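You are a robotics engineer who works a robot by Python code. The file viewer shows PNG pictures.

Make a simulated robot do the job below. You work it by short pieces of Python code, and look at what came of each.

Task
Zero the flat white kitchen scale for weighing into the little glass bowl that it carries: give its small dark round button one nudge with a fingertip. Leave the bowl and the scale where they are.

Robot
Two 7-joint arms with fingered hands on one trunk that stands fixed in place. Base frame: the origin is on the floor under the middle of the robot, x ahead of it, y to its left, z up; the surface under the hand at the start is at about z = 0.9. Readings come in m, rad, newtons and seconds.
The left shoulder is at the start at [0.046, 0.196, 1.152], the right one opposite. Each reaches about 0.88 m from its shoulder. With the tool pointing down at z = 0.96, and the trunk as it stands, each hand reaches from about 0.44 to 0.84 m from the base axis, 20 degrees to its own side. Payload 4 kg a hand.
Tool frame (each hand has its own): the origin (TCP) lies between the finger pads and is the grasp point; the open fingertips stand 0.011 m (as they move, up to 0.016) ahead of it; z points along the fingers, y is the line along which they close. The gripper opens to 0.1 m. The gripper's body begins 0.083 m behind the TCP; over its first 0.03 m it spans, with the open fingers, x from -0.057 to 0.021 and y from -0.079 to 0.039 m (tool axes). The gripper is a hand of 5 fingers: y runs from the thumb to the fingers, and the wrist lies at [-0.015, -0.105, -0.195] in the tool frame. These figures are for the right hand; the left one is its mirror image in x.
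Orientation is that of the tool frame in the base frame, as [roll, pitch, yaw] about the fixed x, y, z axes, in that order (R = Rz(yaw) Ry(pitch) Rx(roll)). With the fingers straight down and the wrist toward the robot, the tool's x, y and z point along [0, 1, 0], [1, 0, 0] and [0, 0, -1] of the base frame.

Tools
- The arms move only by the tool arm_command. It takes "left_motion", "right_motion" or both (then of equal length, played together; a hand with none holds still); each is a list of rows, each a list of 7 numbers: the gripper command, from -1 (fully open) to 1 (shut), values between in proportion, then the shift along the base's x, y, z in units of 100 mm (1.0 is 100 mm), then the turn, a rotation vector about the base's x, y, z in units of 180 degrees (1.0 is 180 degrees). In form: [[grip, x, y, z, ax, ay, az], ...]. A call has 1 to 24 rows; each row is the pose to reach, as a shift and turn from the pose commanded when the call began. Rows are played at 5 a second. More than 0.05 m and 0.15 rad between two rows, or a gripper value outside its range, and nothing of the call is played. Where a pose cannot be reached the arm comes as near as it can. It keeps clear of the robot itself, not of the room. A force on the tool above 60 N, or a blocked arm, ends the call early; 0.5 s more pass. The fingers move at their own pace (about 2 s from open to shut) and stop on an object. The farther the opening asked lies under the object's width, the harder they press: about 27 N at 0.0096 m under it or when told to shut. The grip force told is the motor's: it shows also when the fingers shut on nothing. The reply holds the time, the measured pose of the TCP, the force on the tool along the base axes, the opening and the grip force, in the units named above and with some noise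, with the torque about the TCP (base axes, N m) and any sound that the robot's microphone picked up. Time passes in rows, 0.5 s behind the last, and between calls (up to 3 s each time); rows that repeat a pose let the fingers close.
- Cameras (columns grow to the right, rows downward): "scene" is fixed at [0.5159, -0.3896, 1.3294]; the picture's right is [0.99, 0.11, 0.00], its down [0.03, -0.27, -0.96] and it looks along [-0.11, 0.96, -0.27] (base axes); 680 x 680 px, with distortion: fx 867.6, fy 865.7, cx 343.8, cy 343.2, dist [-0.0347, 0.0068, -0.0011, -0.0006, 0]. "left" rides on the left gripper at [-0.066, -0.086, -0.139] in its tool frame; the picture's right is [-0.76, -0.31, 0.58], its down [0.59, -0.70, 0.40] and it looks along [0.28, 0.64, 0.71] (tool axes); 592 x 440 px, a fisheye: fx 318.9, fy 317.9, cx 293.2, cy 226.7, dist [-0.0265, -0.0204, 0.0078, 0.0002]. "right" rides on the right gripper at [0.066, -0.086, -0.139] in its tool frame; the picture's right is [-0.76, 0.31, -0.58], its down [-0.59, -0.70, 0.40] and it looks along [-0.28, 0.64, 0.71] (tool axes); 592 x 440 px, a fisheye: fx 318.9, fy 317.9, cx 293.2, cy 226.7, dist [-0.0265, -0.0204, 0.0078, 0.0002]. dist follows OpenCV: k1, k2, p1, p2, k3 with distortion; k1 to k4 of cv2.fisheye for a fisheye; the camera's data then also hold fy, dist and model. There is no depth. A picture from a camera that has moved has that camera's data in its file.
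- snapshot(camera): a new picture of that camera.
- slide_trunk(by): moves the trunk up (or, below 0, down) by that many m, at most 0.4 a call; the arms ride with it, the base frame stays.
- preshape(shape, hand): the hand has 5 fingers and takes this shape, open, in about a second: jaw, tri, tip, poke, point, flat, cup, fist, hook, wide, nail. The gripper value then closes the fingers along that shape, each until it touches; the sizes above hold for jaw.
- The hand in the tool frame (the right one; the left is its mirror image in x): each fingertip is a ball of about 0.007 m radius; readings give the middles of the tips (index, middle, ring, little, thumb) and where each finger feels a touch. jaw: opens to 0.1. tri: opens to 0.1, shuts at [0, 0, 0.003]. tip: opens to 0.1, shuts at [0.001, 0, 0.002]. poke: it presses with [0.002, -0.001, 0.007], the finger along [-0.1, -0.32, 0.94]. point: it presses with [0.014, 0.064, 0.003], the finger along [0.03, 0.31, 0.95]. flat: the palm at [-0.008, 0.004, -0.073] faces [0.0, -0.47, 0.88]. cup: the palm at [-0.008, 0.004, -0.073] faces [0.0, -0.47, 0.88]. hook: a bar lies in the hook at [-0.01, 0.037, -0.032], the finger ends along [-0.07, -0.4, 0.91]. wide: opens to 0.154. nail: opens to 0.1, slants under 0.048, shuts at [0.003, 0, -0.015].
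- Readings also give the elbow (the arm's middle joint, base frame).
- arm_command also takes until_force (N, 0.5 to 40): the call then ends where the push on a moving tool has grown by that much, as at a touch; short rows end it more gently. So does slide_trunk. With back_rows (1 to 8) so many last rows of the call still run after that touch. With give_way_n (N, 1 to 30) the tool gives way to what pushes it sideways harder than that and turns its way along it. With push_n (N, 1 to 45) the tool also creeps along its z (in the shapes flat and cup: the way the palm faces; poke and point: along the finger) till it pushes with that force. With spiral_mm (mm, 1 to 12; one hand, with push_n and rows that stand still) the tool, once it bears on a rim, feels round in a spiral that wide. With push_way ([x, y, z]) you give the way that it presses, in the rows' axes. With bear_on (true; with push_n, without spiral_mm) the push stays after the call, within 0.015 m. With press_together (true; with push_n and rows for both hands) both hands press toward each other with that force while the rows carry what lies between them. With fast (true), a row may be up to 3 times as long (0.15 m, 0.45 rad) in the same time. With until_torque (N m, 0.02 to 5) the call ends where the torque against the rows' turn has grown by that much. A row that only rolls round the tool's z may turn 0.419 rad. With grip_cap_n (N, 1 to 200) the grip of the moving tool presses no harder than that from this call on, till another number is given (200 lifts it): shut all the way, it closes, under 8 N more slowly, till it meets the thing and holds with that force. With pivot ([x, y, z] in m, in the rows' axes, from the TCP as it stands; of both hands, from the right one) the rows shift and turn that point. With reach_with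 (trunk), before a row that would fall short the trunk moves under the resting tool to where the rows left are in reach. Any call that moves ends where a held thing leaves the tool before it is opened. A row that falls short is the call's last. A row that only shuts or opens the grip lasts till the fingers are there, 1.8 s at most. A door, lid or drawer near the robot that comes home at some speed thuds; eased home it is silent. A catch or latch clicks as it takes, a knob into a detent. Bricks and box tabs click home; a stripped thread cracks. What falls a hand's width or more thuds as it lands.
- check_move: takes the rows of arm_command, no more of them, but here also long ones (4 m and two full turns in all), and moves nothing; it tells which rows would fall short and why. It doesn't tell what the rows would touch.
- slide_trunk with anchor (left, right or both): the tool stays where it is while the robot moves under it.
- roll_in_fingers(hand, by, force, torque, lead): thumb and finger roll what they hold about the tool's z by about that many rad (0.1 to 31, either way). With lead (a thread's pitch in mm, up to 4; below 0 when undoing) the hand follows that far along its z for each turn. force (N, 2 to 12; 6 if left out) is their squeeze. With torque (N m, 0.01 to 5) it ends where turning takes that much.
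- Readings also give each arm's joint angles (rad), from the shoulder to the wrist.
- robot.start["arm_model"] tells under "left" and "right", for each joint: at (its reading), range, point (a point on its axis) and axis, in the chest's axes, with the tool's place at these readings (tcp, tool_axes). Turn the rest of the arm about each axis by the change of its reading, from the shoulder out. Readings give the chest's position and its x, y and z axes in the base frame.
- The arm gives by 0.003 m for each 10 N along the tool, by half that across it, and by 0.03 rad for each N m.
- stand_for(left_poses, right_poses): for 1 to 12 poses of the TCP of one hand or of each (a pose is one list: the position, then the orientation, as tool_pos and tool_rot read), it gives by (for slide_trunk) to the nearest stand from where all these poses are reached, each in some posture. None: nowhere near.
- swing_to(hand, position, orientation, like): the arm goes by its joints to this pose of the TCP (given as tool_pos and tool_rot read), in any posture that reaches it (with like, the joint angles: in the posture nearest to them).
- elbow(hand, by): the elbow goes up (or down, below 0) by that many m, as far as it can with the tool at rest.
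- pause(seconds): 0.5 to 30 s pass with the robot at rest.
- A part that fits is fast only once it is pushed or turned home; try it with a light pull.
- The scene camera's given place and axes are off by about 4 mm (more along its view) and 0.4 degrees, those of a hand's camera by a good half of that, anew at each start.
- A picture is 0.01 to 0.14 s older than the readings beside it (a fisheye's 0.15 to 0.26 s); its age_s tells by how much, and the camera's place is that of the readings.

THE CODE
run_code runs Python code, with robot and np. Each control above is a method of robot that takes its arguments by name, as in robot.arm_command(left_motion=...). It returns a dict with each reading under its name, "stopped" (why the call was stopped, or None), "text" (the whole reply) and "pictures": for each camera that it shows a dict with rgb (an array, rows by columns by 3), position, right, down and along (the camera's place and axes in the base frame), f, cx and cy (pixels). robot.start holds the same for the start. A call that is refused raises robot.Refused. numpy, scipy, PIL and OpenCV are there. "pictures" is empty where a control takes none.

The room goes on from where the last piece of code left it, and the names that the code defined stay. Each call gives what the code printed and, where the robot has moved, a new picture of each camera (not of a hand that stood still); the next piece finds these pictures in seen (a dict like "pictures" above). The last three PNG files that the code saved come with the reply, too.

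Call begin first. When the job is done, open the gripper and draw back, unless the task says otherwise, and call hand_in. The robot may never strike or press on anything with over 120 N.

Request:
begin()

```text
The code runs in /workdir/runs/start0.
time: 0.0
left_tool_pos: [0.3664, 0.4688, 1.0917]
left_tool_rot: [3.139, 0.0, 1.571]
left_ft_force: [0.0, -0.8, -0.4]
left_moment: [-0.01, 0.03, -0.01]
left_opening: 0.1001
left_grasp_force: 0.1
left_shape: jaw
left_fingertips: [[-0.0061, 0.055, 0.0003], [0.0111, 0.0566, 0.0037], [0.028, 0.0579, -0.0003], [0.0428, 0.0529, -0.0208], [-0.0001, -0.0577, 0.0028]]
left_joint angles: [-0.199, 1.243, 1.018, 2.093, 1.433, -1.719, 0.239]
left_elbow: [0.0362, 0.5305, 1.0642]
right_tool_pos: [0.4746, 0.0652, 1.1749]
right_tool_rot: [-3.141, 0.002, 1.57]
right_ft_force: [0.2, -0.6, -0.1]
right_moment: [-0.01, 0.03, 0.0]
right_opening: 0.0999
right_grasp_force: 0.1
right_shape: jaw
right_fingertips: [[0.0062, 0.055, 0.0005], [-0.0109, 0.0568, 0.0039], [-0.0281, 0.0572, -0.0005], [-0.0432, 0.0536, -0.0213], [0.0002, -0.0583, 0.003]]
right_joint angles: [2.073, 0.267, -1.367, 1.785, -1.761, 1.754, -1.663]
right_elbow: [0.3536, -0.2569, 1.2956]
trunk travel left (down, up): [-0.35, 0.397]
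chest position: [0.0269, -0.0001, 1.1532]
chest axes: [[0.9962, -0.0002, -0.0867], [0.0002, 1.0, -0.0001], [0.0867, 0.0001, 0.9962]]
at 0 s; pictures: scene, right, left
```

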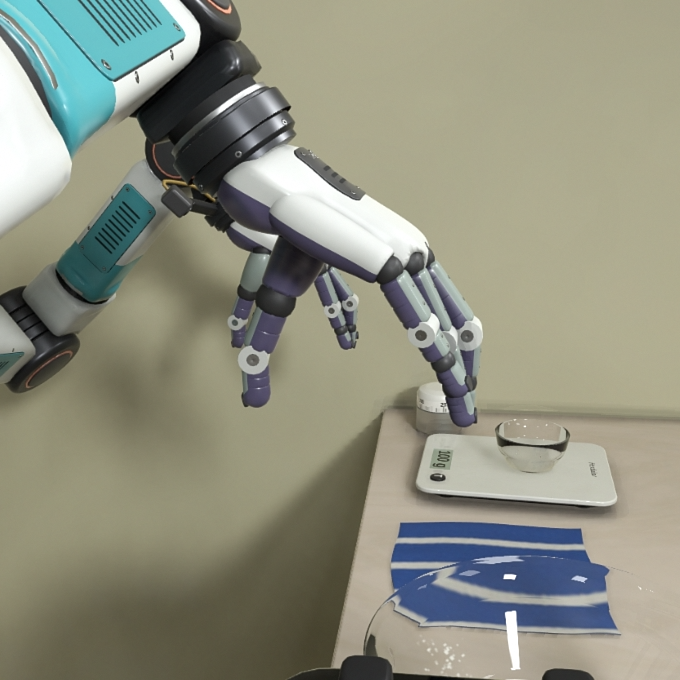

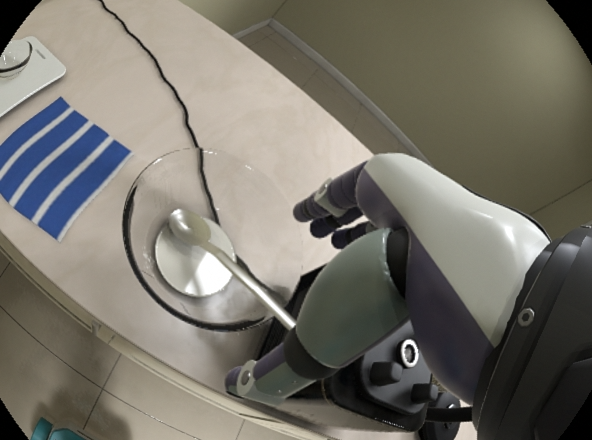

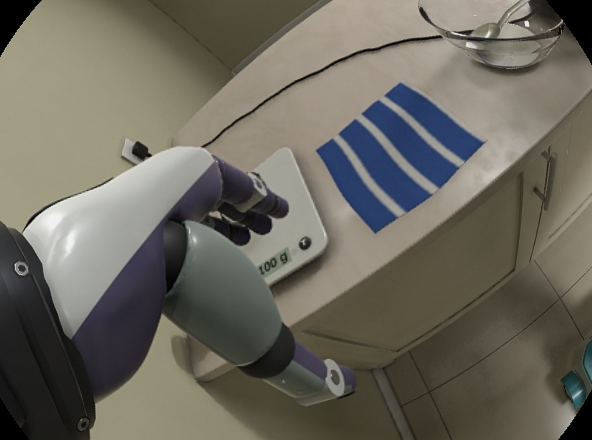

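```python
from PIL import Image
import cv2
P=robot.start['pictures']
for k,v in P.items():
    print(k,{a:(b if a!='rgb' else b.shape) for a,b in v.items()})
def crop(p,box,s,name):
    im=Image.fromarray(np.asarray(p['rgb']).astype(np.uint8)).crop(box)
    im=im.resize((im.width*s,im.height*s),Image.BICUBIC); im.save(name)
crop(P['scene'],(400,370,640,530),4,'a.png')
crop(P['left'],(220,130,360,300),6,'b.png')
print(robot.start.keys())
```

```text
scene {'position': array([ 0.5159, -0.3896,  1.3294]), 'right': array([0.9938, 0.1112, 0.    ]), 'down': array([ 0.03  , -0.2684, -0.9628]), 'along': array([-0.1071,  0.9569, -0.27  ]), 'f': 867.6, 'cx': 343.8, 'cy': 343.2, 'fy': 865.7, 'dist': array([-0.0347,  0.0068, -0.0011, -0.0006,  0.    ]), 'model': 'radial', 'age_s': 0.082, 'rgb': (680, 680, 3)}
right {'position': array([0.3902, 0.1309, 1.3148]), 'right': array([ 0.3067, -0.7571,  0.5769]), 'down': array([-0.7045, -0.5881, -0.3973]), 'along': array([ 0.64  , -0.2846, -0.7137]), 'f': 318.9, 'cx': 293.2, 'cy': 226.7, 'fy': 317.9, 'dist': array([-0.0265, -0.0204,  0.0078,  0.0002]), 'model': 'fisheye', 'age_s': 0.183, 'rgb': (440, 592, 3)}
left {'position': array([0.2804, 0.4039, 1.2303]), 'right': array([-0.3069, -0.7573, -0.5764]), 'down': array([-0.7024,  0.5889, -0.3997]), 'along': array([ 0.6422,  0.2822, -0.7127]), 'f': 318.9, 'cx': 293.2, 'cy': 226.7, 'fy': 317.9, 'dist': array([-0.0265, -0.0204,  0.0078,  0.0002]), 'model': 'fisheye', 'age_s': 0.213, 'rgb': (440, 592, 3)}
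dict_keys(['stopped', 'text', 'time', 'left_tool_pos', 'left_tool_rot', 'left_ft_force', 'left_moment', 'left_opening', 'left_grasp_force', 'left_shape', 'left_fingertips', 'left_joint angles', 'left_elbow', 'right_tool_pos', 'right_tool_rot', 'right_ft_force', 'right_moment', 'right_opening', 'right_grasp_force', 'right_shape', 'right_fingertips', 'right_joint angles', 'right_elbow', 'trunk travel left (down, up)', 'chest position', 'chest axes', 'pictures', 'arm_model'])
at 0 s; pictures: a.png, b.png
```

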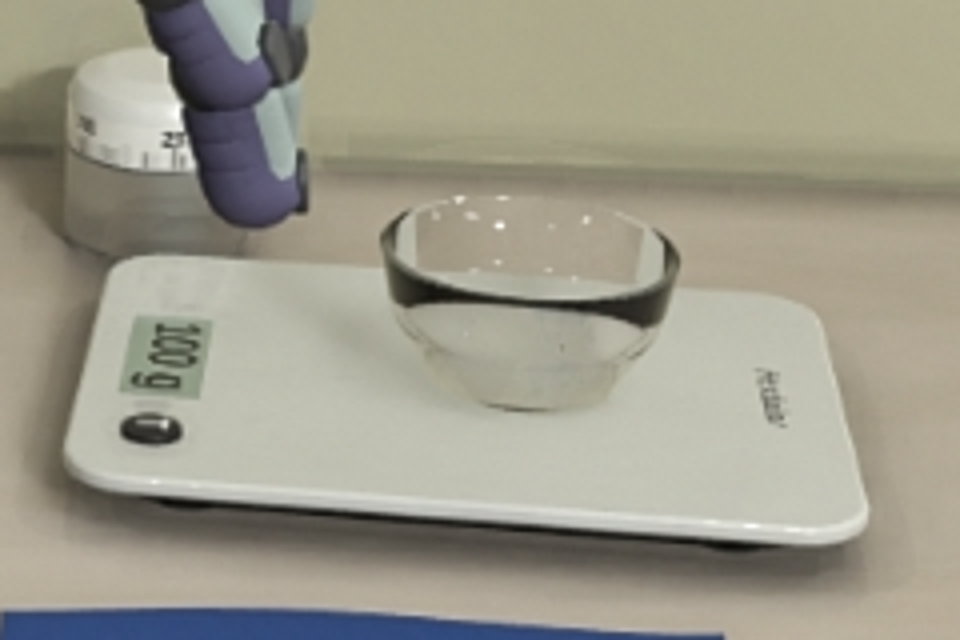

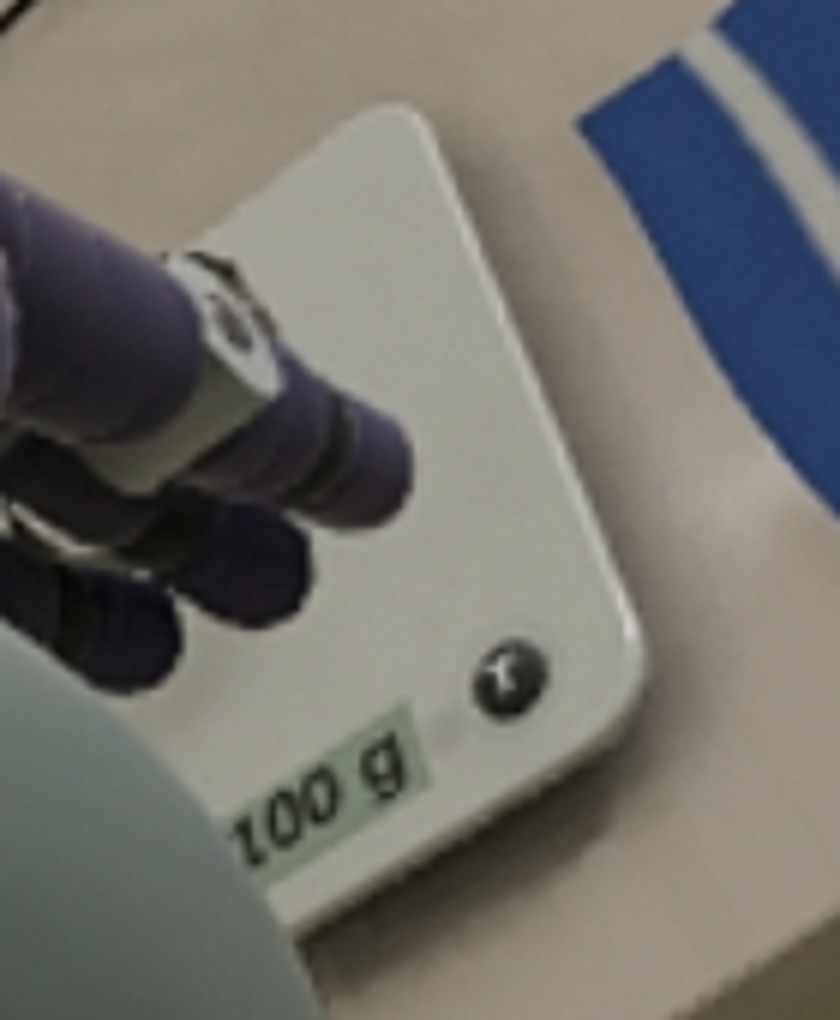

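```python
def ray(p,u,v):
    K=np.array([[p['f'],0,p['cx']],[0,p['fy'],p['cy']],[0,0,1.]])
    pt=np.array([[[u,v]]],float)
    if p['model']=='fisheye': q=cv2.fisheye.undistortPoints(pt,K,np.array(p['dist'],float))
    else: q=cv2.undistortPoints(pt,K,np.array(p['dist'],float))
    x,y=q[0,0]
    d=x*np.array(p['right'])+y*np.array(p['down'])+np.array(p['along'])
    return np.array(p['position']),d/np.linalg.norm(d)
def proj(p,X):
    K=np.array([[p['f'],0,p['cx']],[0,p['fy'],p['cy']],[0,0,1.]])
    d=np.array(X)-p['position']; c=np.array([[[d@p['right'],d@p['down'],d@p['along']]]])
    if p['model']=='fisheye': q,_=cv2.fisheye.projectPoints(c,np.zeros(3),np.zeros(3),K,np.array(p['dist'],float))
    else: q,_=cv2.projectPoints(c,np.zeros(3),np.zeros(3),K,np.array(p['dist'],float))
    return q[0,0]
def tri(rs):
    A=np.zeros((3,3));b=np.zeros(3)
    for o,d in rs:
        M=np.eye(3)-np.outer(d,d);A+=M;b+=M@o
    X=np.linalg.solve(A,b)
    return X,[np.linalg.norm(np.cross(X-o,d)) for o,d in rs]
def onz(p,u,v,z):
    o,d=ray(p,u,v);return o+d*(z-o[2])/d[2]
rs0=[ray(P['scene'],437.5,476.5),ray(P['left'],304.5,242.7)]
B,e=tri(rs0);print(B,e)
for n,uv in dict(c1=(416,488),c2=(427,434),c3=(605,444),c4=(617,504),bowlbase=(534,466),btnl=(430,477),btnr=(445.5,477)).items():
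    print(n,onz(P['scene'],*uv,B[2]-0.002))
print('timer',onz(P['scene'],438,430,0.9))
print(tri([ray(P['scene'],401,522.5),ray(P['left'],376,233)]),tri([ray(P['scene'],581,529),ray(P['left'],316,150)]))
```

```text
[0.52243116 0.51974303 0.92086079] [np.float64(0.00227115858059889), np.float64(0.0022711585805992246)]
c1 [0.49761617 0.48715125 0.91886079]
c2 [0.50645778 0.64959167 0.91886079]
c3 [0.72715896 0.63930797 0.91886079]
c4 [0.71044091 0.46985874 0.91886079]
bowlbase [0.63260963 0.56163999 0.91886079]
btnl [0.51243728 0.51791447 0.91886079]
btnr [0.5298781  0.5197994  0.91886079]
timer [0.5205223  0.71361716 0.9       ]
(array([0.48458835, 0.43834649, 0.90181828]), [np.float64(0.000929927007803381), np.float64(0.00092992700780327)]) (array([0.67185291, 0.44351354, 0.90338484]), [np.float64(0.0024752545252578967), np.float64(0.0024752545252578963)])
at 0 s; pictures: none, as the robot has not moved
```

```python
r=robot.preshape(shape='poke',hand='left');print(r['text'])
```

```text
time: 1.6
left_tool_pos: [0.3663, 0.4689, 1.0917]
left_tool_rot: [3.139, 0.0, 1.571]
left_ft_force: [-0.3, 0.2, 0.4]
left_moment: [-0.02, 0.01, -0.03]
left_opening: 0.0
left_grasp_force: 0.1
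left_shape: poke
left_fingertips: [[-0.0018, 0.0067, 0.0019], [0.0094, -0.0098, -0.0291], [0.0236, -0.0136, -0.0336], [0.0376, -0.0118, -0.0393], [-0.0119, 0.0027, -0.035]]
left_joint angles: [-0.199, 1.243, 1.018, 2.093, 1.433, -1.719, 0.239]
left_elbow: [0.0361, 0.5308, 1.0636]
right_tool_pos: [0.4746, 0.0654, 1.175]
right_tool_rot: [-3.141, 0.002, 1.57]
right_ft_force: [-0.4, 0.1, -0.4]
right_moment: [-0.03, 0.02, -0.01]
right_opening: 0.0999
right_grasp_force: 0.0
right_shape: jaw
right_fingertips: [[0.0062, 0.055, 0.0005], [-0.0109, 0.0568, 0.0039], [-0.0281, 0.0572, -0.0005], [-0.0432, 0.0536, -0.0213], [0.0002, -0.0583, 0.003]]
right_joint angles: [2.073, 0.267, -1.367, 1.785, -1.761, 1.754, -1.663]
right_elbow: [0.3536, -0.2569, 1.2956]
trunk travel left (down, up): [-0.35, 0.397]
chest position: [0.0268, 0.0, 1.1532]
chest axes: [[0.9962, -0.0001, -0.0866], [0.0001, 1.0, -0.0002], [0.0866, 0.0002, 0.9962]]
at 2 s; pictures: scene, left
```

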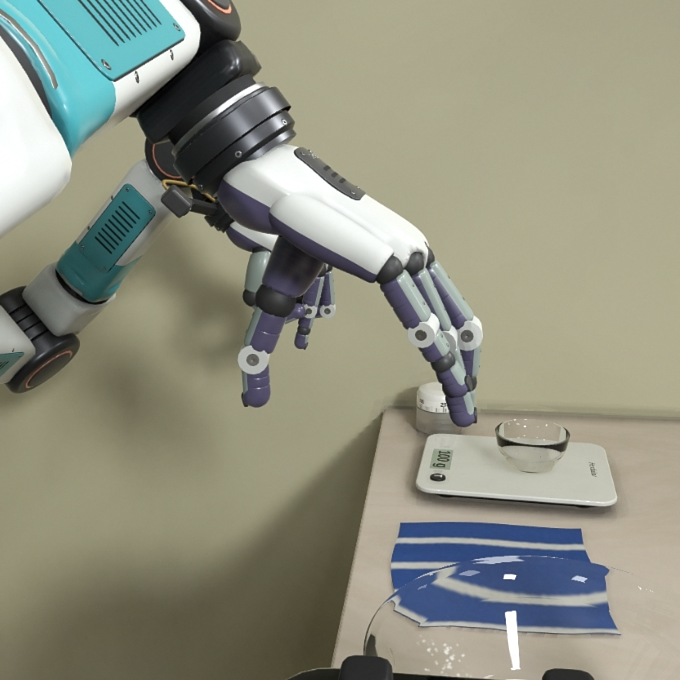

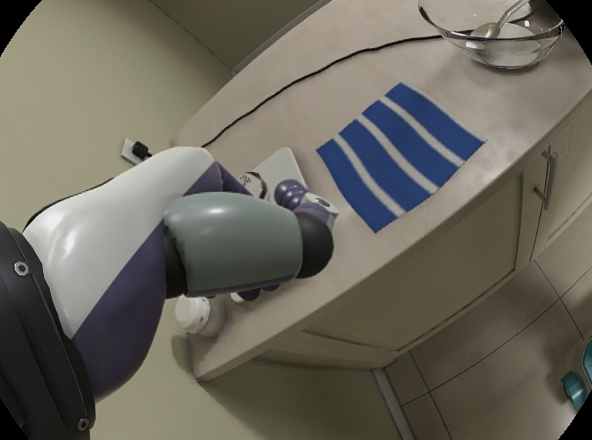

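```python
from scipy.spatial.transform import Rotation as Rot
cur=np.array([0.3664,0.4688,1.0917])
def go(target,step=0.025,grip=-1,hold=2,**kw):
    global cur
    d=np.array(target)-cur
    n=max(1,int(np.ceil(np.linalg.norm(d)/step)))
    rows=[[grip,*(d*(i+1)/n*10),0,0,0] for i in range(n)]
    rows+= [rows[-1]]*hold
    r=robot.arm_command(left_motion=[list(map(float,x)) for x in rows],**kw)
    cur=np.array(target,float) if not r['stopped'] else np.array(r['left_tool_pos'])
    print(r['stopped'],r['left_tool_pos'],r['left_tool_rot'],r['left_ft_force'],r['left_elbow'],r['left_fingertips'][0])
    return r
for t in [(0.47,0.56,1.02),(0.522,0.52,0.925)]:
    d=np.array(t)-cur
    print(robot.check_move(left_motion=[[-1,*map(float,d*10),0,0,0]])['text'])
    p=dict(P['left']);p['position']=p['position']+d
    print(proj(p,B))
r=go((0.47,0.56,1.02))
v1=robot.snapshot(camera='left')['pictures']['left']
u=proj(v1,B);print(u)
crop(v1,(int(u[0])-50,int(u[1])-50,int(u[0])+50,int(u[1])+50),8,'a.png');print(int(u[0])-50,int(u[1])-50)
```

```text
every row is in reach
left fingertips at the last pose, as now bent (base frame): [[0.476, 0.558, 1.018], [0.459, 0.569, 1.049], [0.455, 0.584, 1.054], [0.456, 0.597, 1.059], [0.47, 0.548, 1.055]]
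[381.79052104 241.01718005]
every row is in reach
left fingertips at the last pose, as now bent (base frame): [[0.528, 0.518, 0.923], [0.511, 0.529, 0.954], [0.507, 0.544, 0.959], [0.508, 0.557, 0.964], [0.522, 0.508, 0.96]]
[305.37506539 288.16490348]
None [0.4681, 0.5614, 1.0198] [3.139, 0.0, 1.571] [0.6, 0.5, -0.1] [0.0618, 0.5384, 1.1195] [-0.0026, 0.0022, -0.0011]
[380.66222298 237.13271502]
330 187
at 4 s; pictures: scene, left, a.png
```

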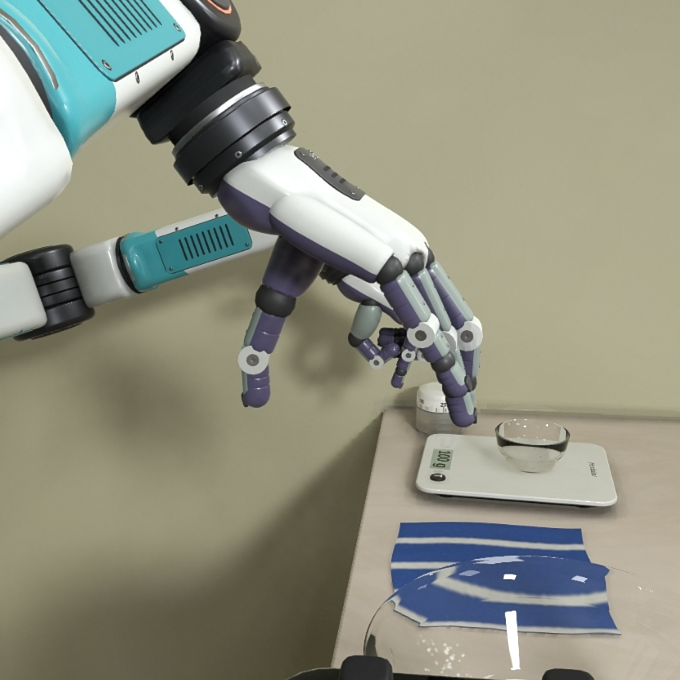

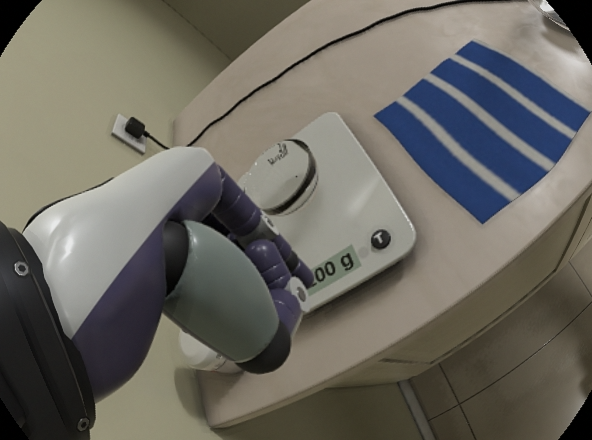

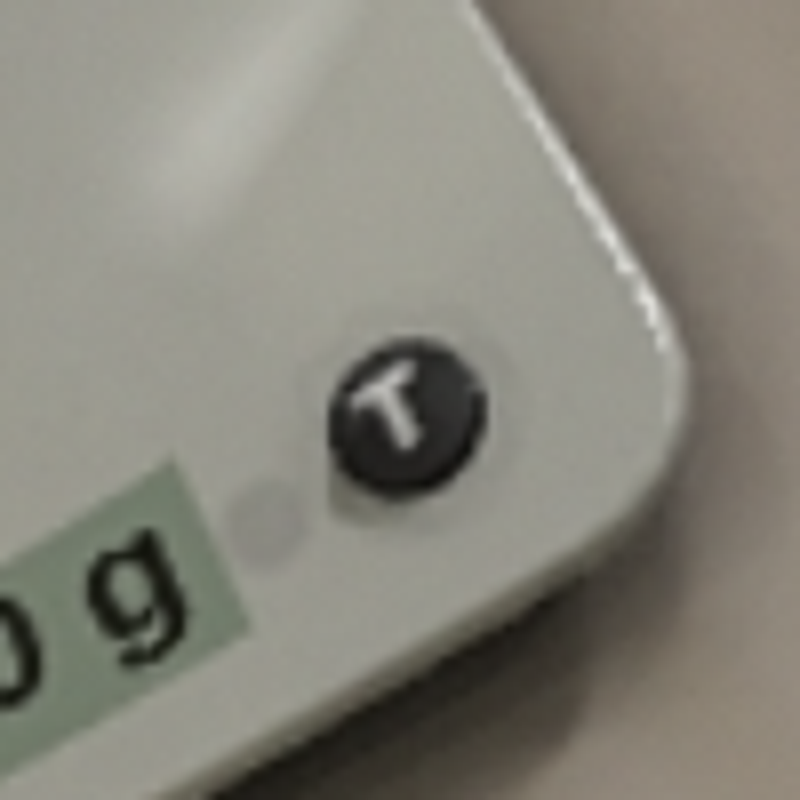

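```python
print(r['text'])
r1=r
rs1=ray(v1,380.5,238.75)
print(tri(rs0+[rs1]),tri([rs0[0],rs1]),tri([rs0[1],rs1]))
r=go((0.505,0.535,0.965));print(r['text'])
r2=robot.pause(seconds=0.6);print(r2['text'])
v2=robot.snapshot(camera='left')['pictures']['left']
s2=robot.snapshot(camera='scene')['pictures']['scene']
def tip(r):
    return np.array(r['left_tool_pos'])+Rot.from_euler('xyz',r['left_tool_rot']).apply(r['left_fingertips'][0])
print(tip(r2),proj(v2,tip(r2)),proj(v2,B),proj(s2,tip(r2)))
crop(v2,(270,210,390,330),8,'a.png');crop(s2,(380,385,500,505),8,'b.png')
```

```text
time: 4.0
left_tool_pos: [0.4681, 0.5614, 1.0198]
left_tool_rot: [3.139, 0.0, 1.571]
left_ft_force: [0.6, 0.5, -0.1]
left_mean force: [0.44, 0.15, -0.02]
left_moment: [0.03, -0.04, -0.01]
left_opening: 0.0
left_grasp_force: 0.0
left_shape: poke
left_fingertips: [[-0.0026, 0.0022, -0.0011], [0.0087, -0.0122, -0.0315], [0.0237, -0.0169, -0.041], [0.0352, -0.0152, -0.0487], [-0.0064, -0.0031, -0.0388]]
left_joint angles: [-0.22, 1.442, 0.625, 1.625, 1.475, -1.244, -0.024]
left_elbow: [0.0618, 0.5384, 1.1195]
right_tool_pos: [0.4745, 0.0654, 1.1748]
right_tool_rot: [-3.139, 0.002, 1.57]
right_ft_force: [0.2, -0.6, 0.7]
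right_mean force: [-0.09, -0.01, 0.2]
right_moment: [-0.03, -0.01, 0.03]
right_opening: 0.0999
right_grasp_force: 0.0
right_shape: jaw
right_fingertips: [[0.0062, 0.055, 0.0005], [-0.0109, 0.0568, 0.0039], [-0.0281, 0.0572, -0.0005], [-0.0432, 0.0536, -0.0213], [0.0002, -0.0583, 0.003]]
right_joint angles: [2.072, 0.267, -1.367, 1.785, -1.759, 1.754, -1.662]
right_elbow: [0.3536, -0.2569, 1.2956]
left joints allow a turn about the tool's z of: [1.745, -3.316]
trunk travel left (down, up): [-0.35, 0.397]
chest position: [0.0268, 0.0, 1.1532]
chest axes: [[0.9962, -0.0001, -0.0866], [0.0001, 1.0, -0.0002], [0.0866, 0.0002, 0.9962]]
(array([0.52224717, 0.52030246, 0.92041622]), [np.float64(0.002015066335766186), np.float64(0.002592037290065081), np.float64(0.0007766596886875892)]) (array([0.52144299, 0.52058841, 0.9191122 ]), [np.float64(0.0006979717831064713), np.float64(0.0006979717831064479)]) (array([0.51905389, 0.51929061, 0.92676587]), [np.float64(0.0013896452051278927), np.float64(0.0013896452051279156)])
None [0.5031, 0.5352, 0.9654] [3.139, 0.0, 1.571] [0.9, 0.3, -0.4] [0.0783, 0.5389, 1.1591] [-0.0026, 0.0022, -0.0011]
time: 5.8
left_tool_pos: [0.5031, 0.5352, 0.9654]
left_tool_rot: [3.139, 0.0, 1.571]
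left_ft_force: [0.9, 0.3, -0.4]
left_mean force: [0.23, -0.05, -0.22]
left_moment: [-0.04, 0.01, 0.02]
left_opening: 0.0
left_grasp_force: 0.0
left_shape: poke
left_fingertips: [[-0.0026, 0.0022, -0.0011], [0.0087, -0.0122, -0.0315], [0.0237, -0.0169, -0.041], [0.0352, -0.0152, -0.0487], [-0.0064, -0.0031, -0.0388]]
left_joint angles: [-0.307, 1.592, 0.405, 1.627, 1.543, -0.935, 0.079]
left_elbow: [0.0783, 0.5389, 1.1591]
right_tool_pos: [0.4745, 0.0654, 1.1748]
right_tool_rot: [-3.139, 0.002, 1.57]
right_ft_force: [0.4, 0.8, 0.7]
right_mean force: [0.06, -0.04, -0.02]
right_moment: [0.02, -0.02, -0.04]
right_opening: 0.0999
right_grasp_force: 0.1
right_shape: jaw
right_fingertips: [[0.0062, 0.055, 0.0005], [-0.0109, 0.0568, 0.0039], [-0.0281, 0.0572, -0.0005], [-0.0432, 0.0536, -0.0213], [0.0002, -0.0583, 0.003]]
right_joint angles: [2.072, 0.267, -1.367, 1.785, -1.759, 1.754, -1.662]
right_elbow: [0.3536, -0.2569, 1.2956]
left joints allow a turn about the tool's z of: [1.571, -3.142]
trunk travel left (down, up): [-0.35, 0.397]
chest position: [0.0268, 0.0, 1.1532]
chest axes: [[0.9962, -0.0001, -0.0866], [0.0001, 1.0, -0.0002], [0.0866, 0.0002, 0.9962]]
time: 6.4
left_tool_pos: [0.5035, 0.5354, 0.9658]
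left_tool_rot: [3.139, 0.0, 1.571]
left_ft_force: [0.1, 0.1, -0.1]
left_mean force: [0.08, -0.25, -0.23]
left_moment: [-0.01, 0.0, -0.01]
left_opening: 0.0
left_grasp_force: 0.1
left_shape: poke
left_fingertips: [[-0.0026, 0.0022, -0.0011], [0.0087, -0.0122, -0.0315], [0.0237, -0.0169, -0.041], [0.0352, -0.0152, -0.0487], [-0.0064, -0.0031, -0.0388]]
left_joint angles: [-0.309, 1.593, 0.403, 1.625, 1.546, -0.934, 0.077]
left_elbow: [0.0762, 0.5373, 1.1579]
right_tool_pos: [0.4746, 0.0654, 1.1748]
right_tool_rot: [-3.139, 0.002, 1.57]
right_ft_force: [0.3, 0.5, -0.2]
right_mean force: [-0.12, -0.04, 0.2]
right_moment: [0.02, 0.01, 0.01]
right_opening: 0.0999
right_grasp_force: 0.1
right_shape: jaw
right_fingertips: [[0.0062, 0.055, 0.0005], [-0.0109, 0.0568, 0.0039], [-0.0281, 0.0572, -0.0005], [-0.0432, 0.0536, -0.0213], [0.0002, -0.0583, 0.003]]
right_joint angles: [2.072, 0.267, -1.367, 1.785, -1.759, 1.754, -1.662]
right_elbow: [0.3536, -0.2569, 1.2956]
trunk travel left (down, up): [-0.35, 0.397]
chest position: [0.0269, 0.0, 1.1532]
chest axes: [[0.9962, -0.0001, -0.0866], [0.0001, 1.0, -0.0002], [0.0866, 0.0002, 0.9962]]
[0.50569767 0.53280045 0.9669057 ] [298.30315019 278.68371592] [343.02416628 267.09712714] [425.40327369 432.28043329]
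at 6 s; pictures: scene, left, a.png, b.png
```

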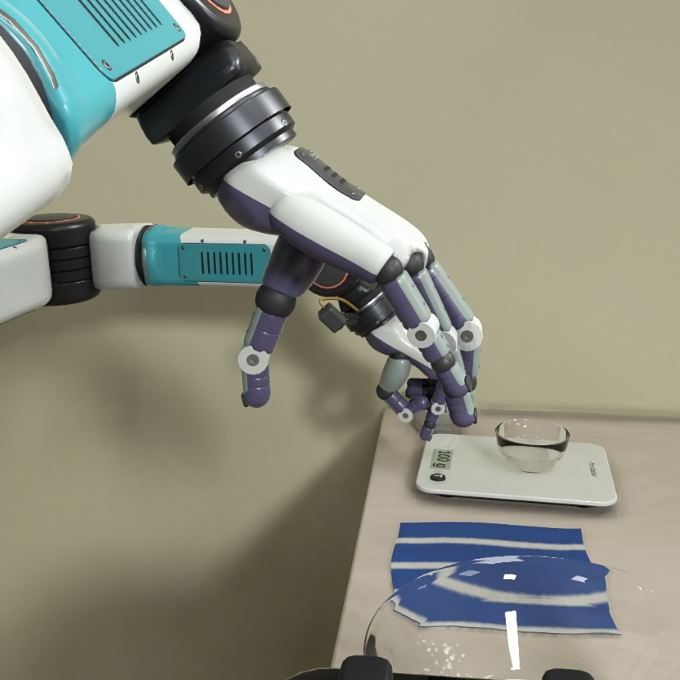

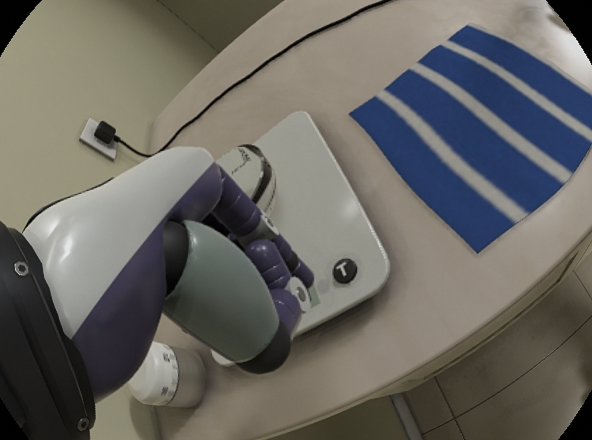

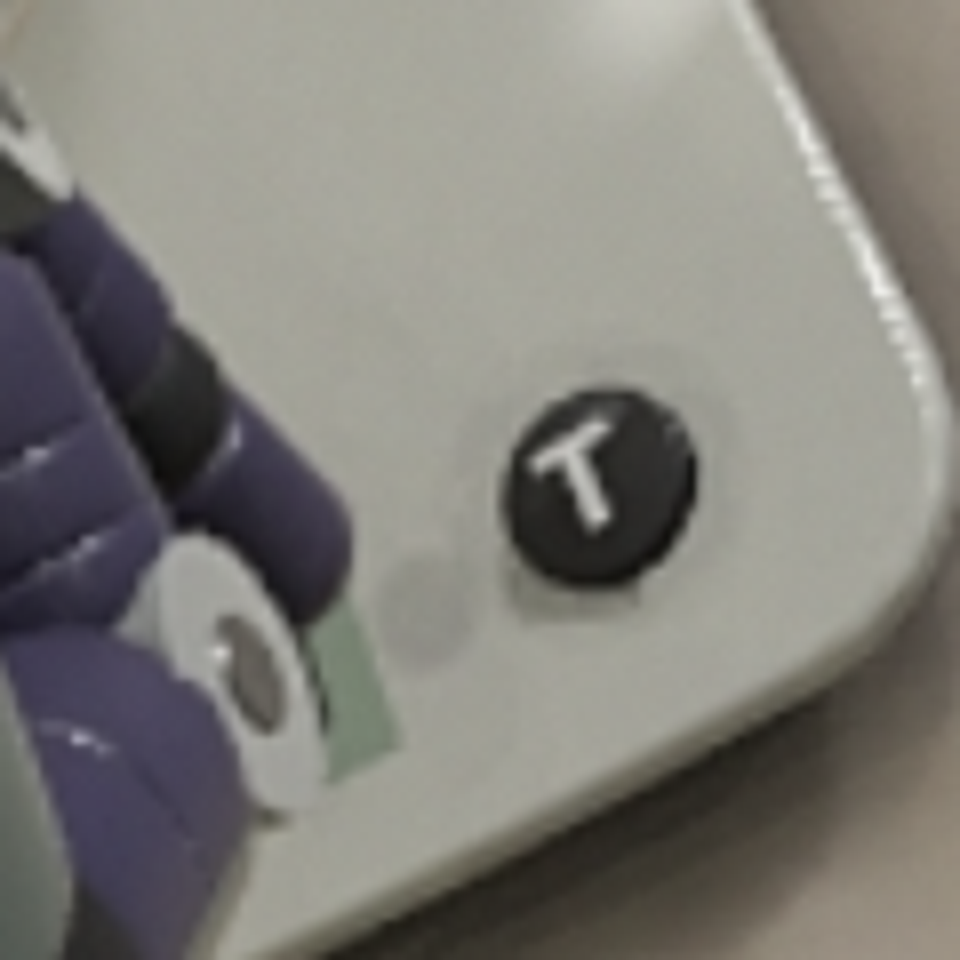

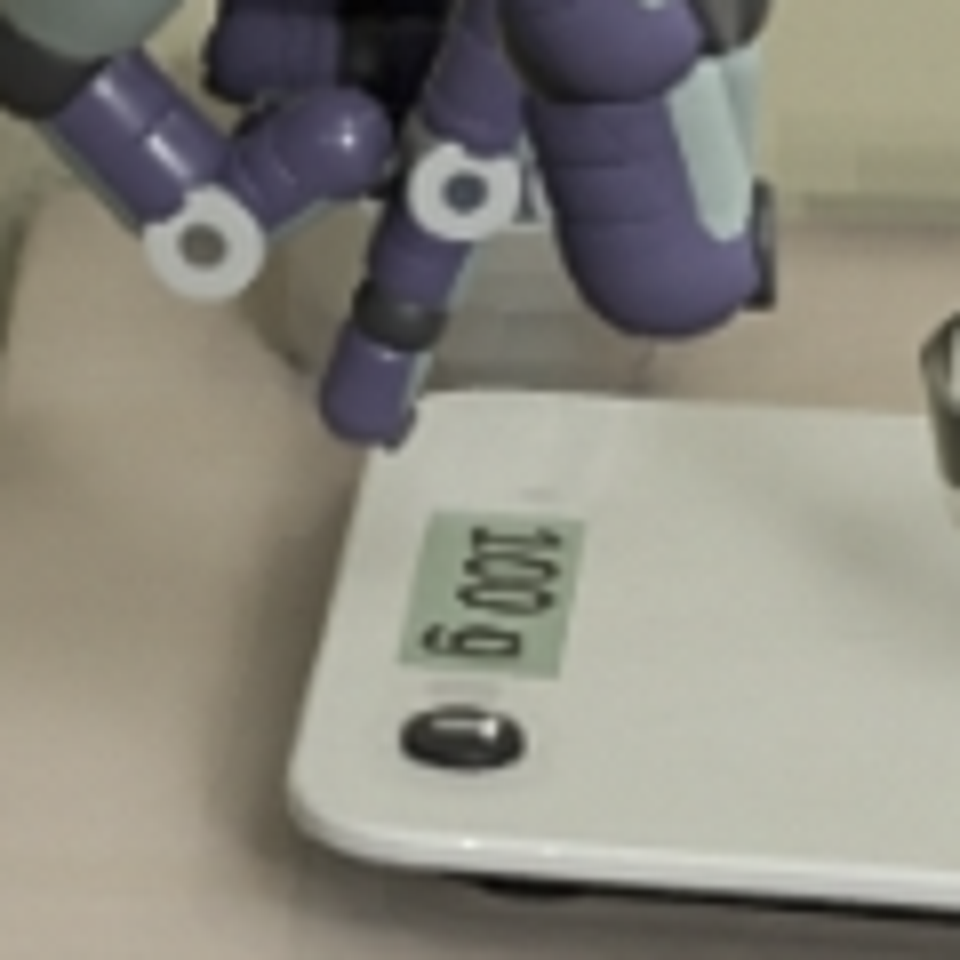

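```python
rs2=ray(v2,344.5,270.5)
rsS=ray(s2,437.4,476.7-2.2)
print(tri([rs0[1],rs1,rs2]))
print(tri([rsS,rs1,rs2]))
print(tri([rsS,rs2]))
B2,_=tri([rsS,rs1,rs2])
off=tip(r2)-cur
print(off)
r=go(B2+np.array([0,0,0.019])-off,step=0.012)
r3=robot.pause(seconds=0.6)
v3=robot.snapshot(camera='left')['pictures']['left']
s3=robot.snapshot(camera='scene')['pictures']['scene']
print(tip(r3),proj(v3,tip(r3)),proj(v3,B2),proj(s3,tip(r3)))
crop(v3,(260,220,380,340),8,'a.png');crop(s3,(380,385,500,505),8,'b.png')
```

```text
(array([0.51663639, 0.51840365, 0.9289939 ]), [np.float64(0.0018692514748514621), np.float64(0.0013751665575178912), np.float64(0.001552454689914318)])
(array([0.52044797, 0.52031333, 0.92104506]), [np.float64(0.0003051899816026947), np.float64(0.0006000914755323837), np.float64(0.0009024105841622969)])
(array([0.52018801, 0.52010541, 0.920979  ]), [np.float64(0.0005991349055721809), np.float64(0.0005991349055720581)])
[ 0.00069767 -0.00219955  0.0019057 ]
None [0.5204, 0.5228, 0.9374] [3.141, 0.002, 1.571] [0.7, -0.1, -0.1] [0.1016, 0.5327, 1.1884] [-0.0026, 0.0022, -0.0011]
[0.52269767 0.52020045 0.9387057 ] [301.16736013 282.12750977] [318.84944056 293.07354227] [439.6440729  460.31155741]
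at 8 s; pictures: scene, left, a.png, b.png
```

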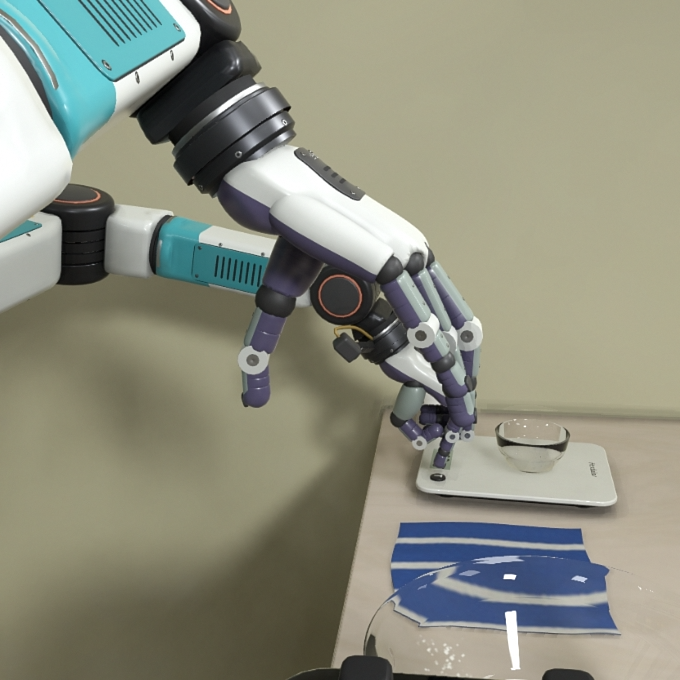

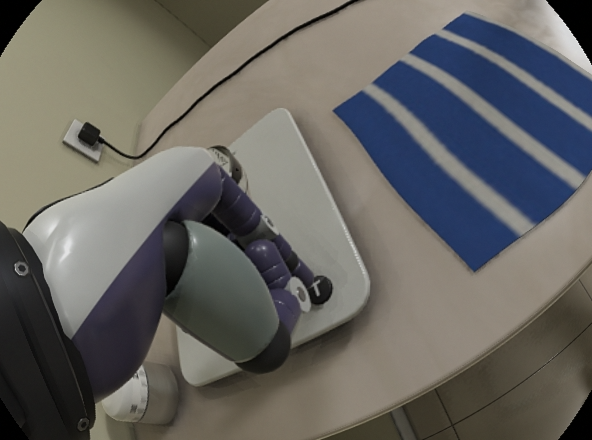

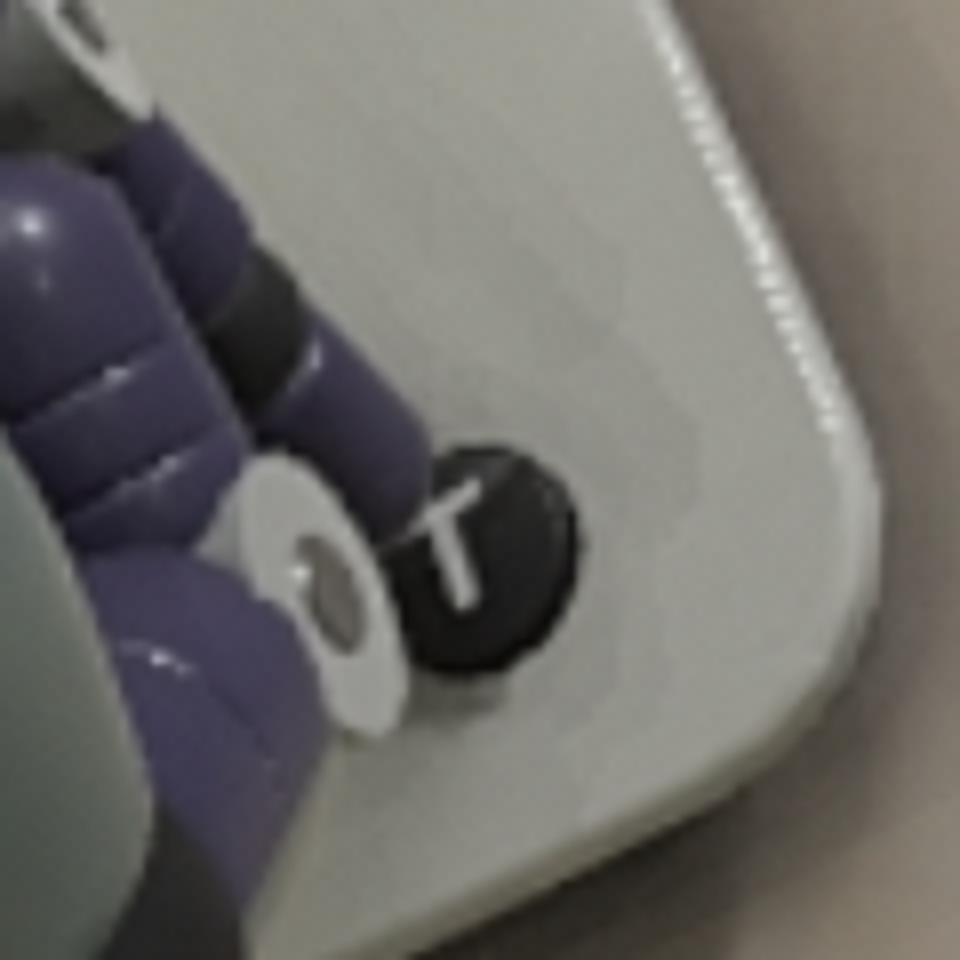

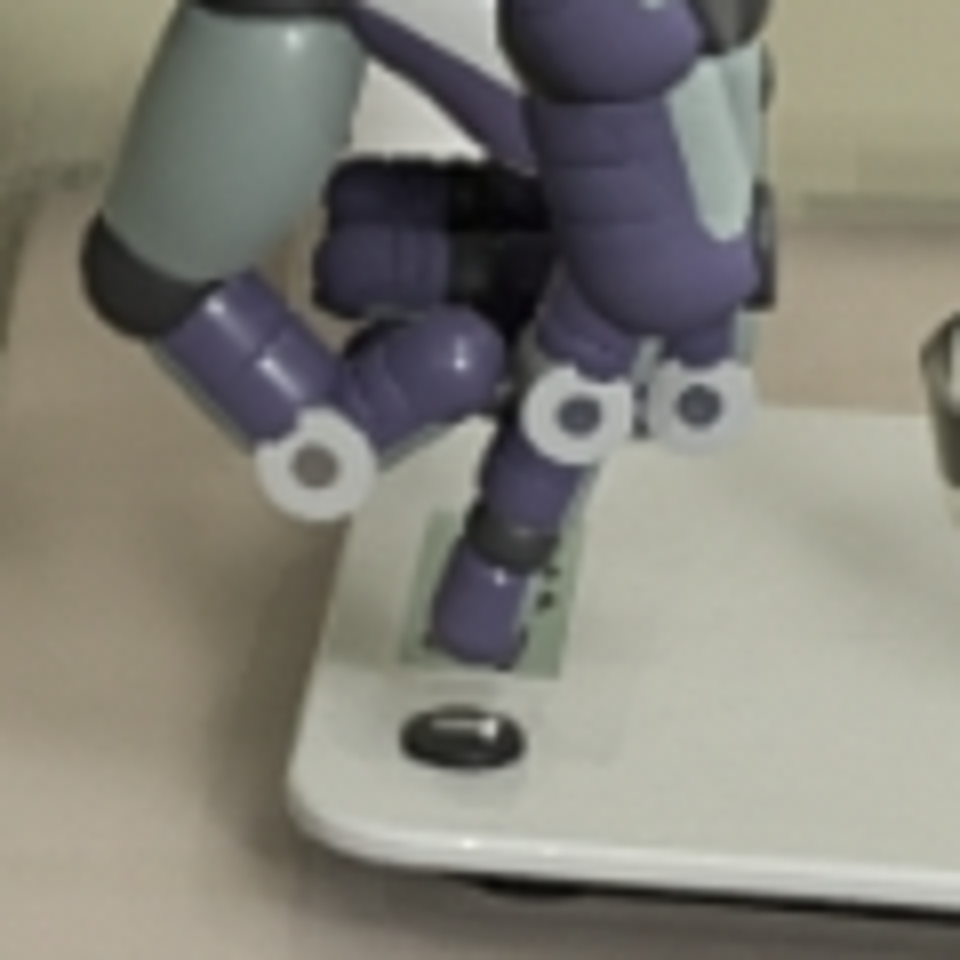

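```python
r=go(cur+np.array([-0.002,0,-0.003]),hold=3)
print(tip(r))
N=13
rows=[[-1,0,0,-0.01*(i+1),0,0,0] for i in range(N)]
z=-0.01*N
rows+=[[-1,0,0,z+0.06,0,0,0],[-1,0,0,z+0.16,0,0,0],[-1,0,0,z+0.30,0,0,0]]
r=robot.arm_command(left_motion=rows,until_force=4,back_rows=3)
print(r['text'])
r4=robot.pause(seconds=2)
cur=np.array(r4['left_tool_pos'])
s4=robot.snapshot(camera='scene')['pictures']['scene']
crop(s4,(400,385,640,525),4,'b.png')
```

```text
None [0.5185, 0.5244, 0.936] [3.139, 0.0, 1.571] [-0.4, -0.1, 0.7] [0.0968, 0.5374, 1.1854] [-0.0026, 0.0022, -0.0011]
[0.52069767 0.52180045 0.9371057 ]
time: 13.2
left_tool_pos: [0.5162, 0.5217, 0.9567]
left_tool_rot: [3.139, 0.0, 1.569]
left_ft_force: [0.3, -0.3, 0.4]
left_moment: [0.05, 0.04, 0.02]
left_opening: 0.0
left_grasp_force: 0.1
left_shape: poke
left_fingertips: [[-0.0026, 0.0022, -0.0011], [0.0087, -0.0122, -0.0315], [0.0237, -0.0169, -0.041], [0.0352, -0.0152, -0.0487], [-0.0064, -0.0031, -0.0388]]
left_joint angles: [-0.375, 1.693, 0.353, 1.621, 1.599, -0.812, 0.127]
left_elbow: [0.0964, 0.5372, 1.1832]
right_tool_pos: [0.4745, 0.0655, 1.1748]
right_tool_rot: [-3.139, 0.002, 1.57]
right_ft_force: [0.3, 0.0, -1.2]
right_moment: [0.01, 0.03, -0.01]
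right_opening: 0.0999
right_grasp_force: 0.1
right_shape: jaw
right_fingertips: [[0.0062, 0.055, 0.0005], [-0.0109, 0.0568, 0.0039], [-0.0281, 0.0572, -0.0005], [-0.0432, 0.0536, -0.0213], [0.0002, -0.0583, 0.003]]
right_joint angles: [2.072, 0.267, -1.367, 1.785, -1.759, 1.754, -1.662]
right_elbow: [0.3536, -0.2569, 1.2956]
left joints allow a turn about the tool's z of: [1.571, -2.967]
a touch in row 12; it went on from row 14
trunk travel left (down, up): [-0.35, 0.397]
chest position: [0.0269, 0.0001, 1.1531]
chest axes: [[0.9962, -0.0001, -0.0867], [0.0001, 1.0, -0.0003], [0.0867, 0.0002, 0.9962]]
heard: click
at 15 s; pictures: scene, left, b.png
```

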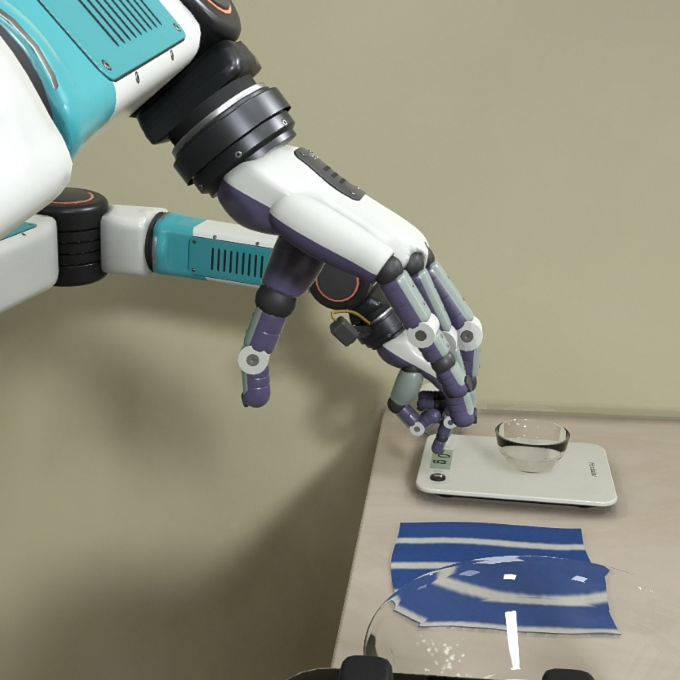

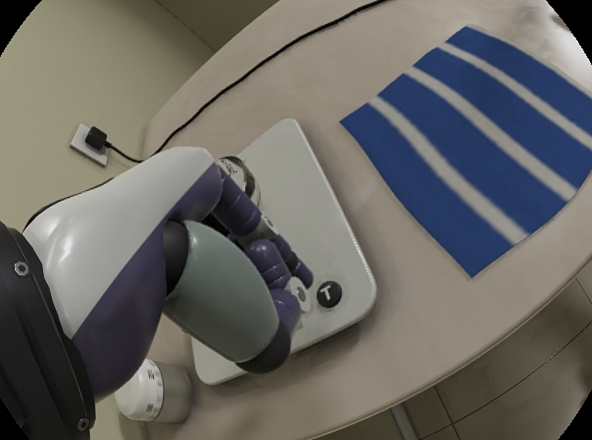

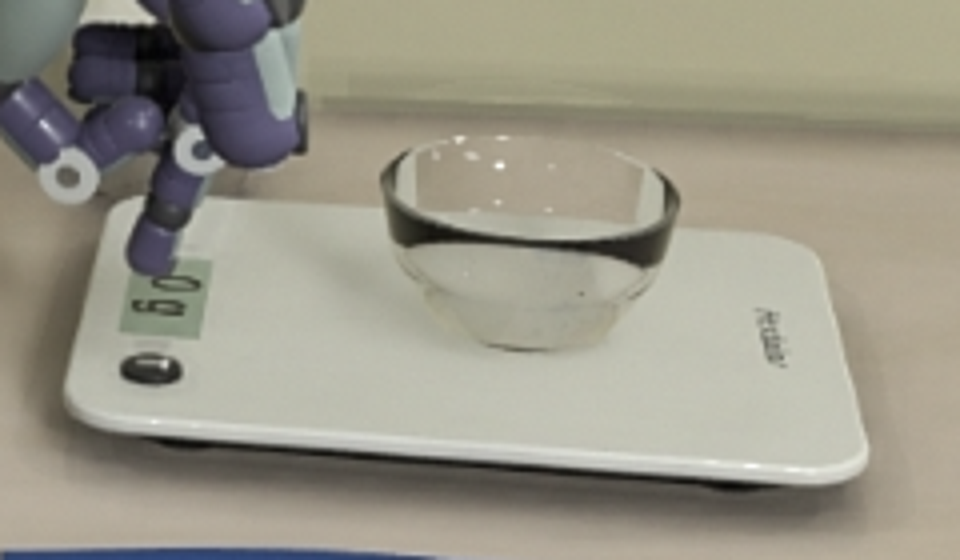

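```python
r=go(cur+np.array([-0.01,0,0.07]),hold=0)
r=go((0.42,0.54,1.09))
r=robot.preshape(shape='jaw',hand='left')
r=robot.pause(seconds=3);print(r['left_opening'],r['left_shape'],r['left_ft_force'])
s5=robot.snapshot(camera='scene')['pictures']['scene']
v5=robot.snapshot(camera='left')['pictures']['left']
crop(s5,(400,370,640,530),4,'b.png')
u=proj(v5,B2);crop(v5,(int(u[0])-80,int(u[1])-70,int(u[0])+40,int(u[1])+50),6,'a.png')
```

```text
None [0.5051, 0.5202, 1.0259] [3.139, 0.002, 1.571] [0.0, 0.0, 0.2] [0.0857, 0.5383, 1.1836] [-0.0026, 0.0022, -0.0011]
None [0.4181, 0.5413, 1.0896] [3.139, 0.0, 1.569] [0.1, 0.3, 0.2] [0.0625, 0.5356, 1.0887] [-0.0026, 0.0022, -0.0011]
0.0995 jaw [1.1, 0.5, -0.4]
at 22 s; pictures: scene, left, b.png, a.png
```

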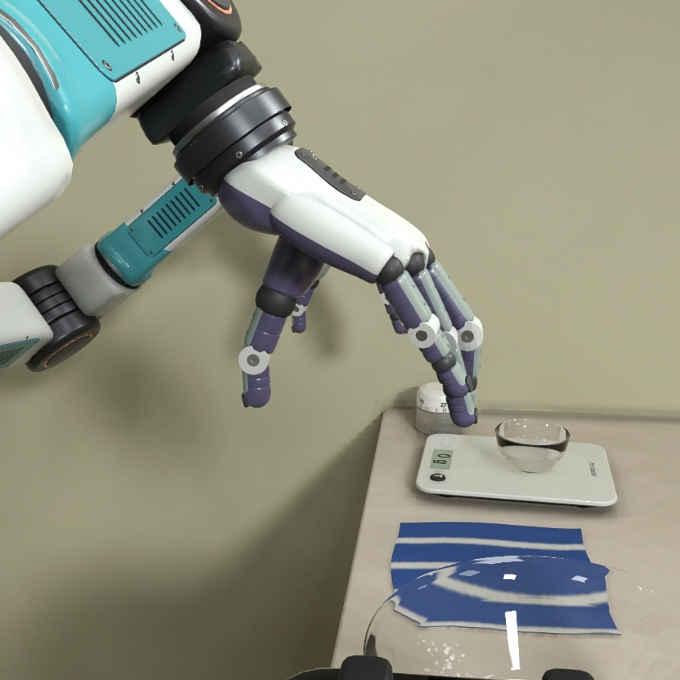

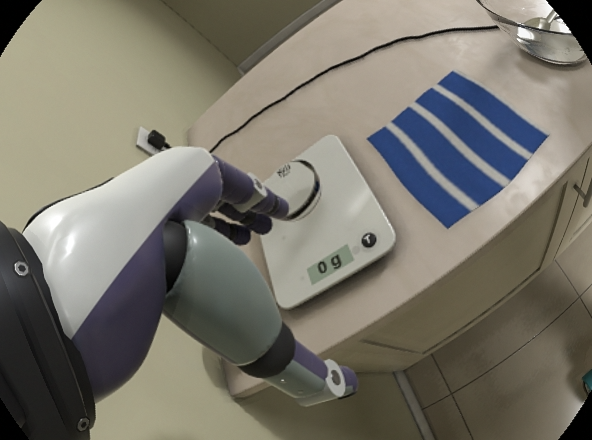

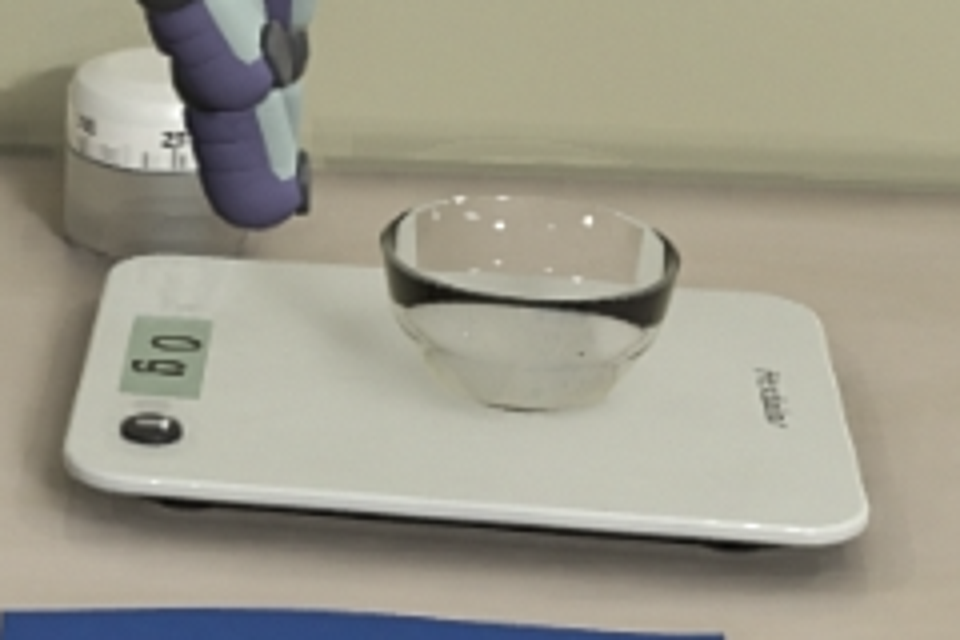

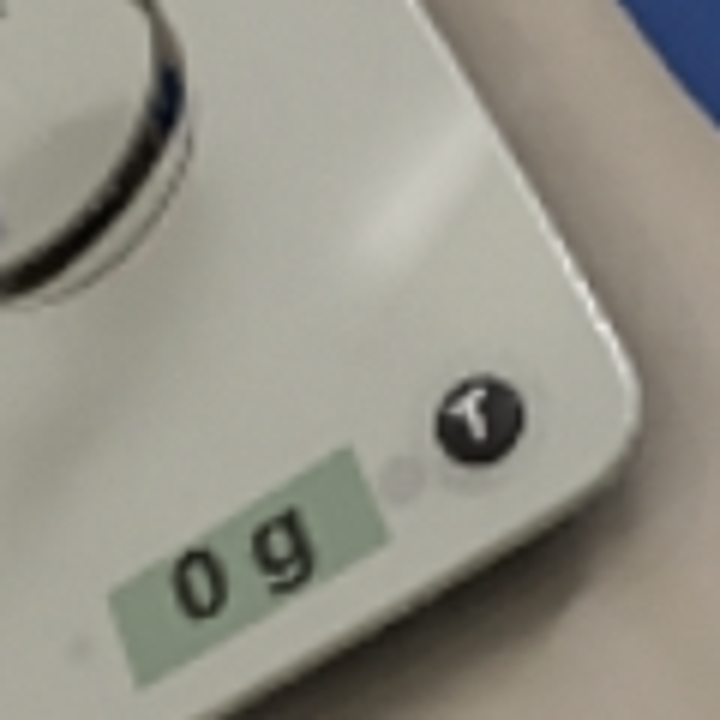

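Request:
hand_in()

```text
Handed in.
```

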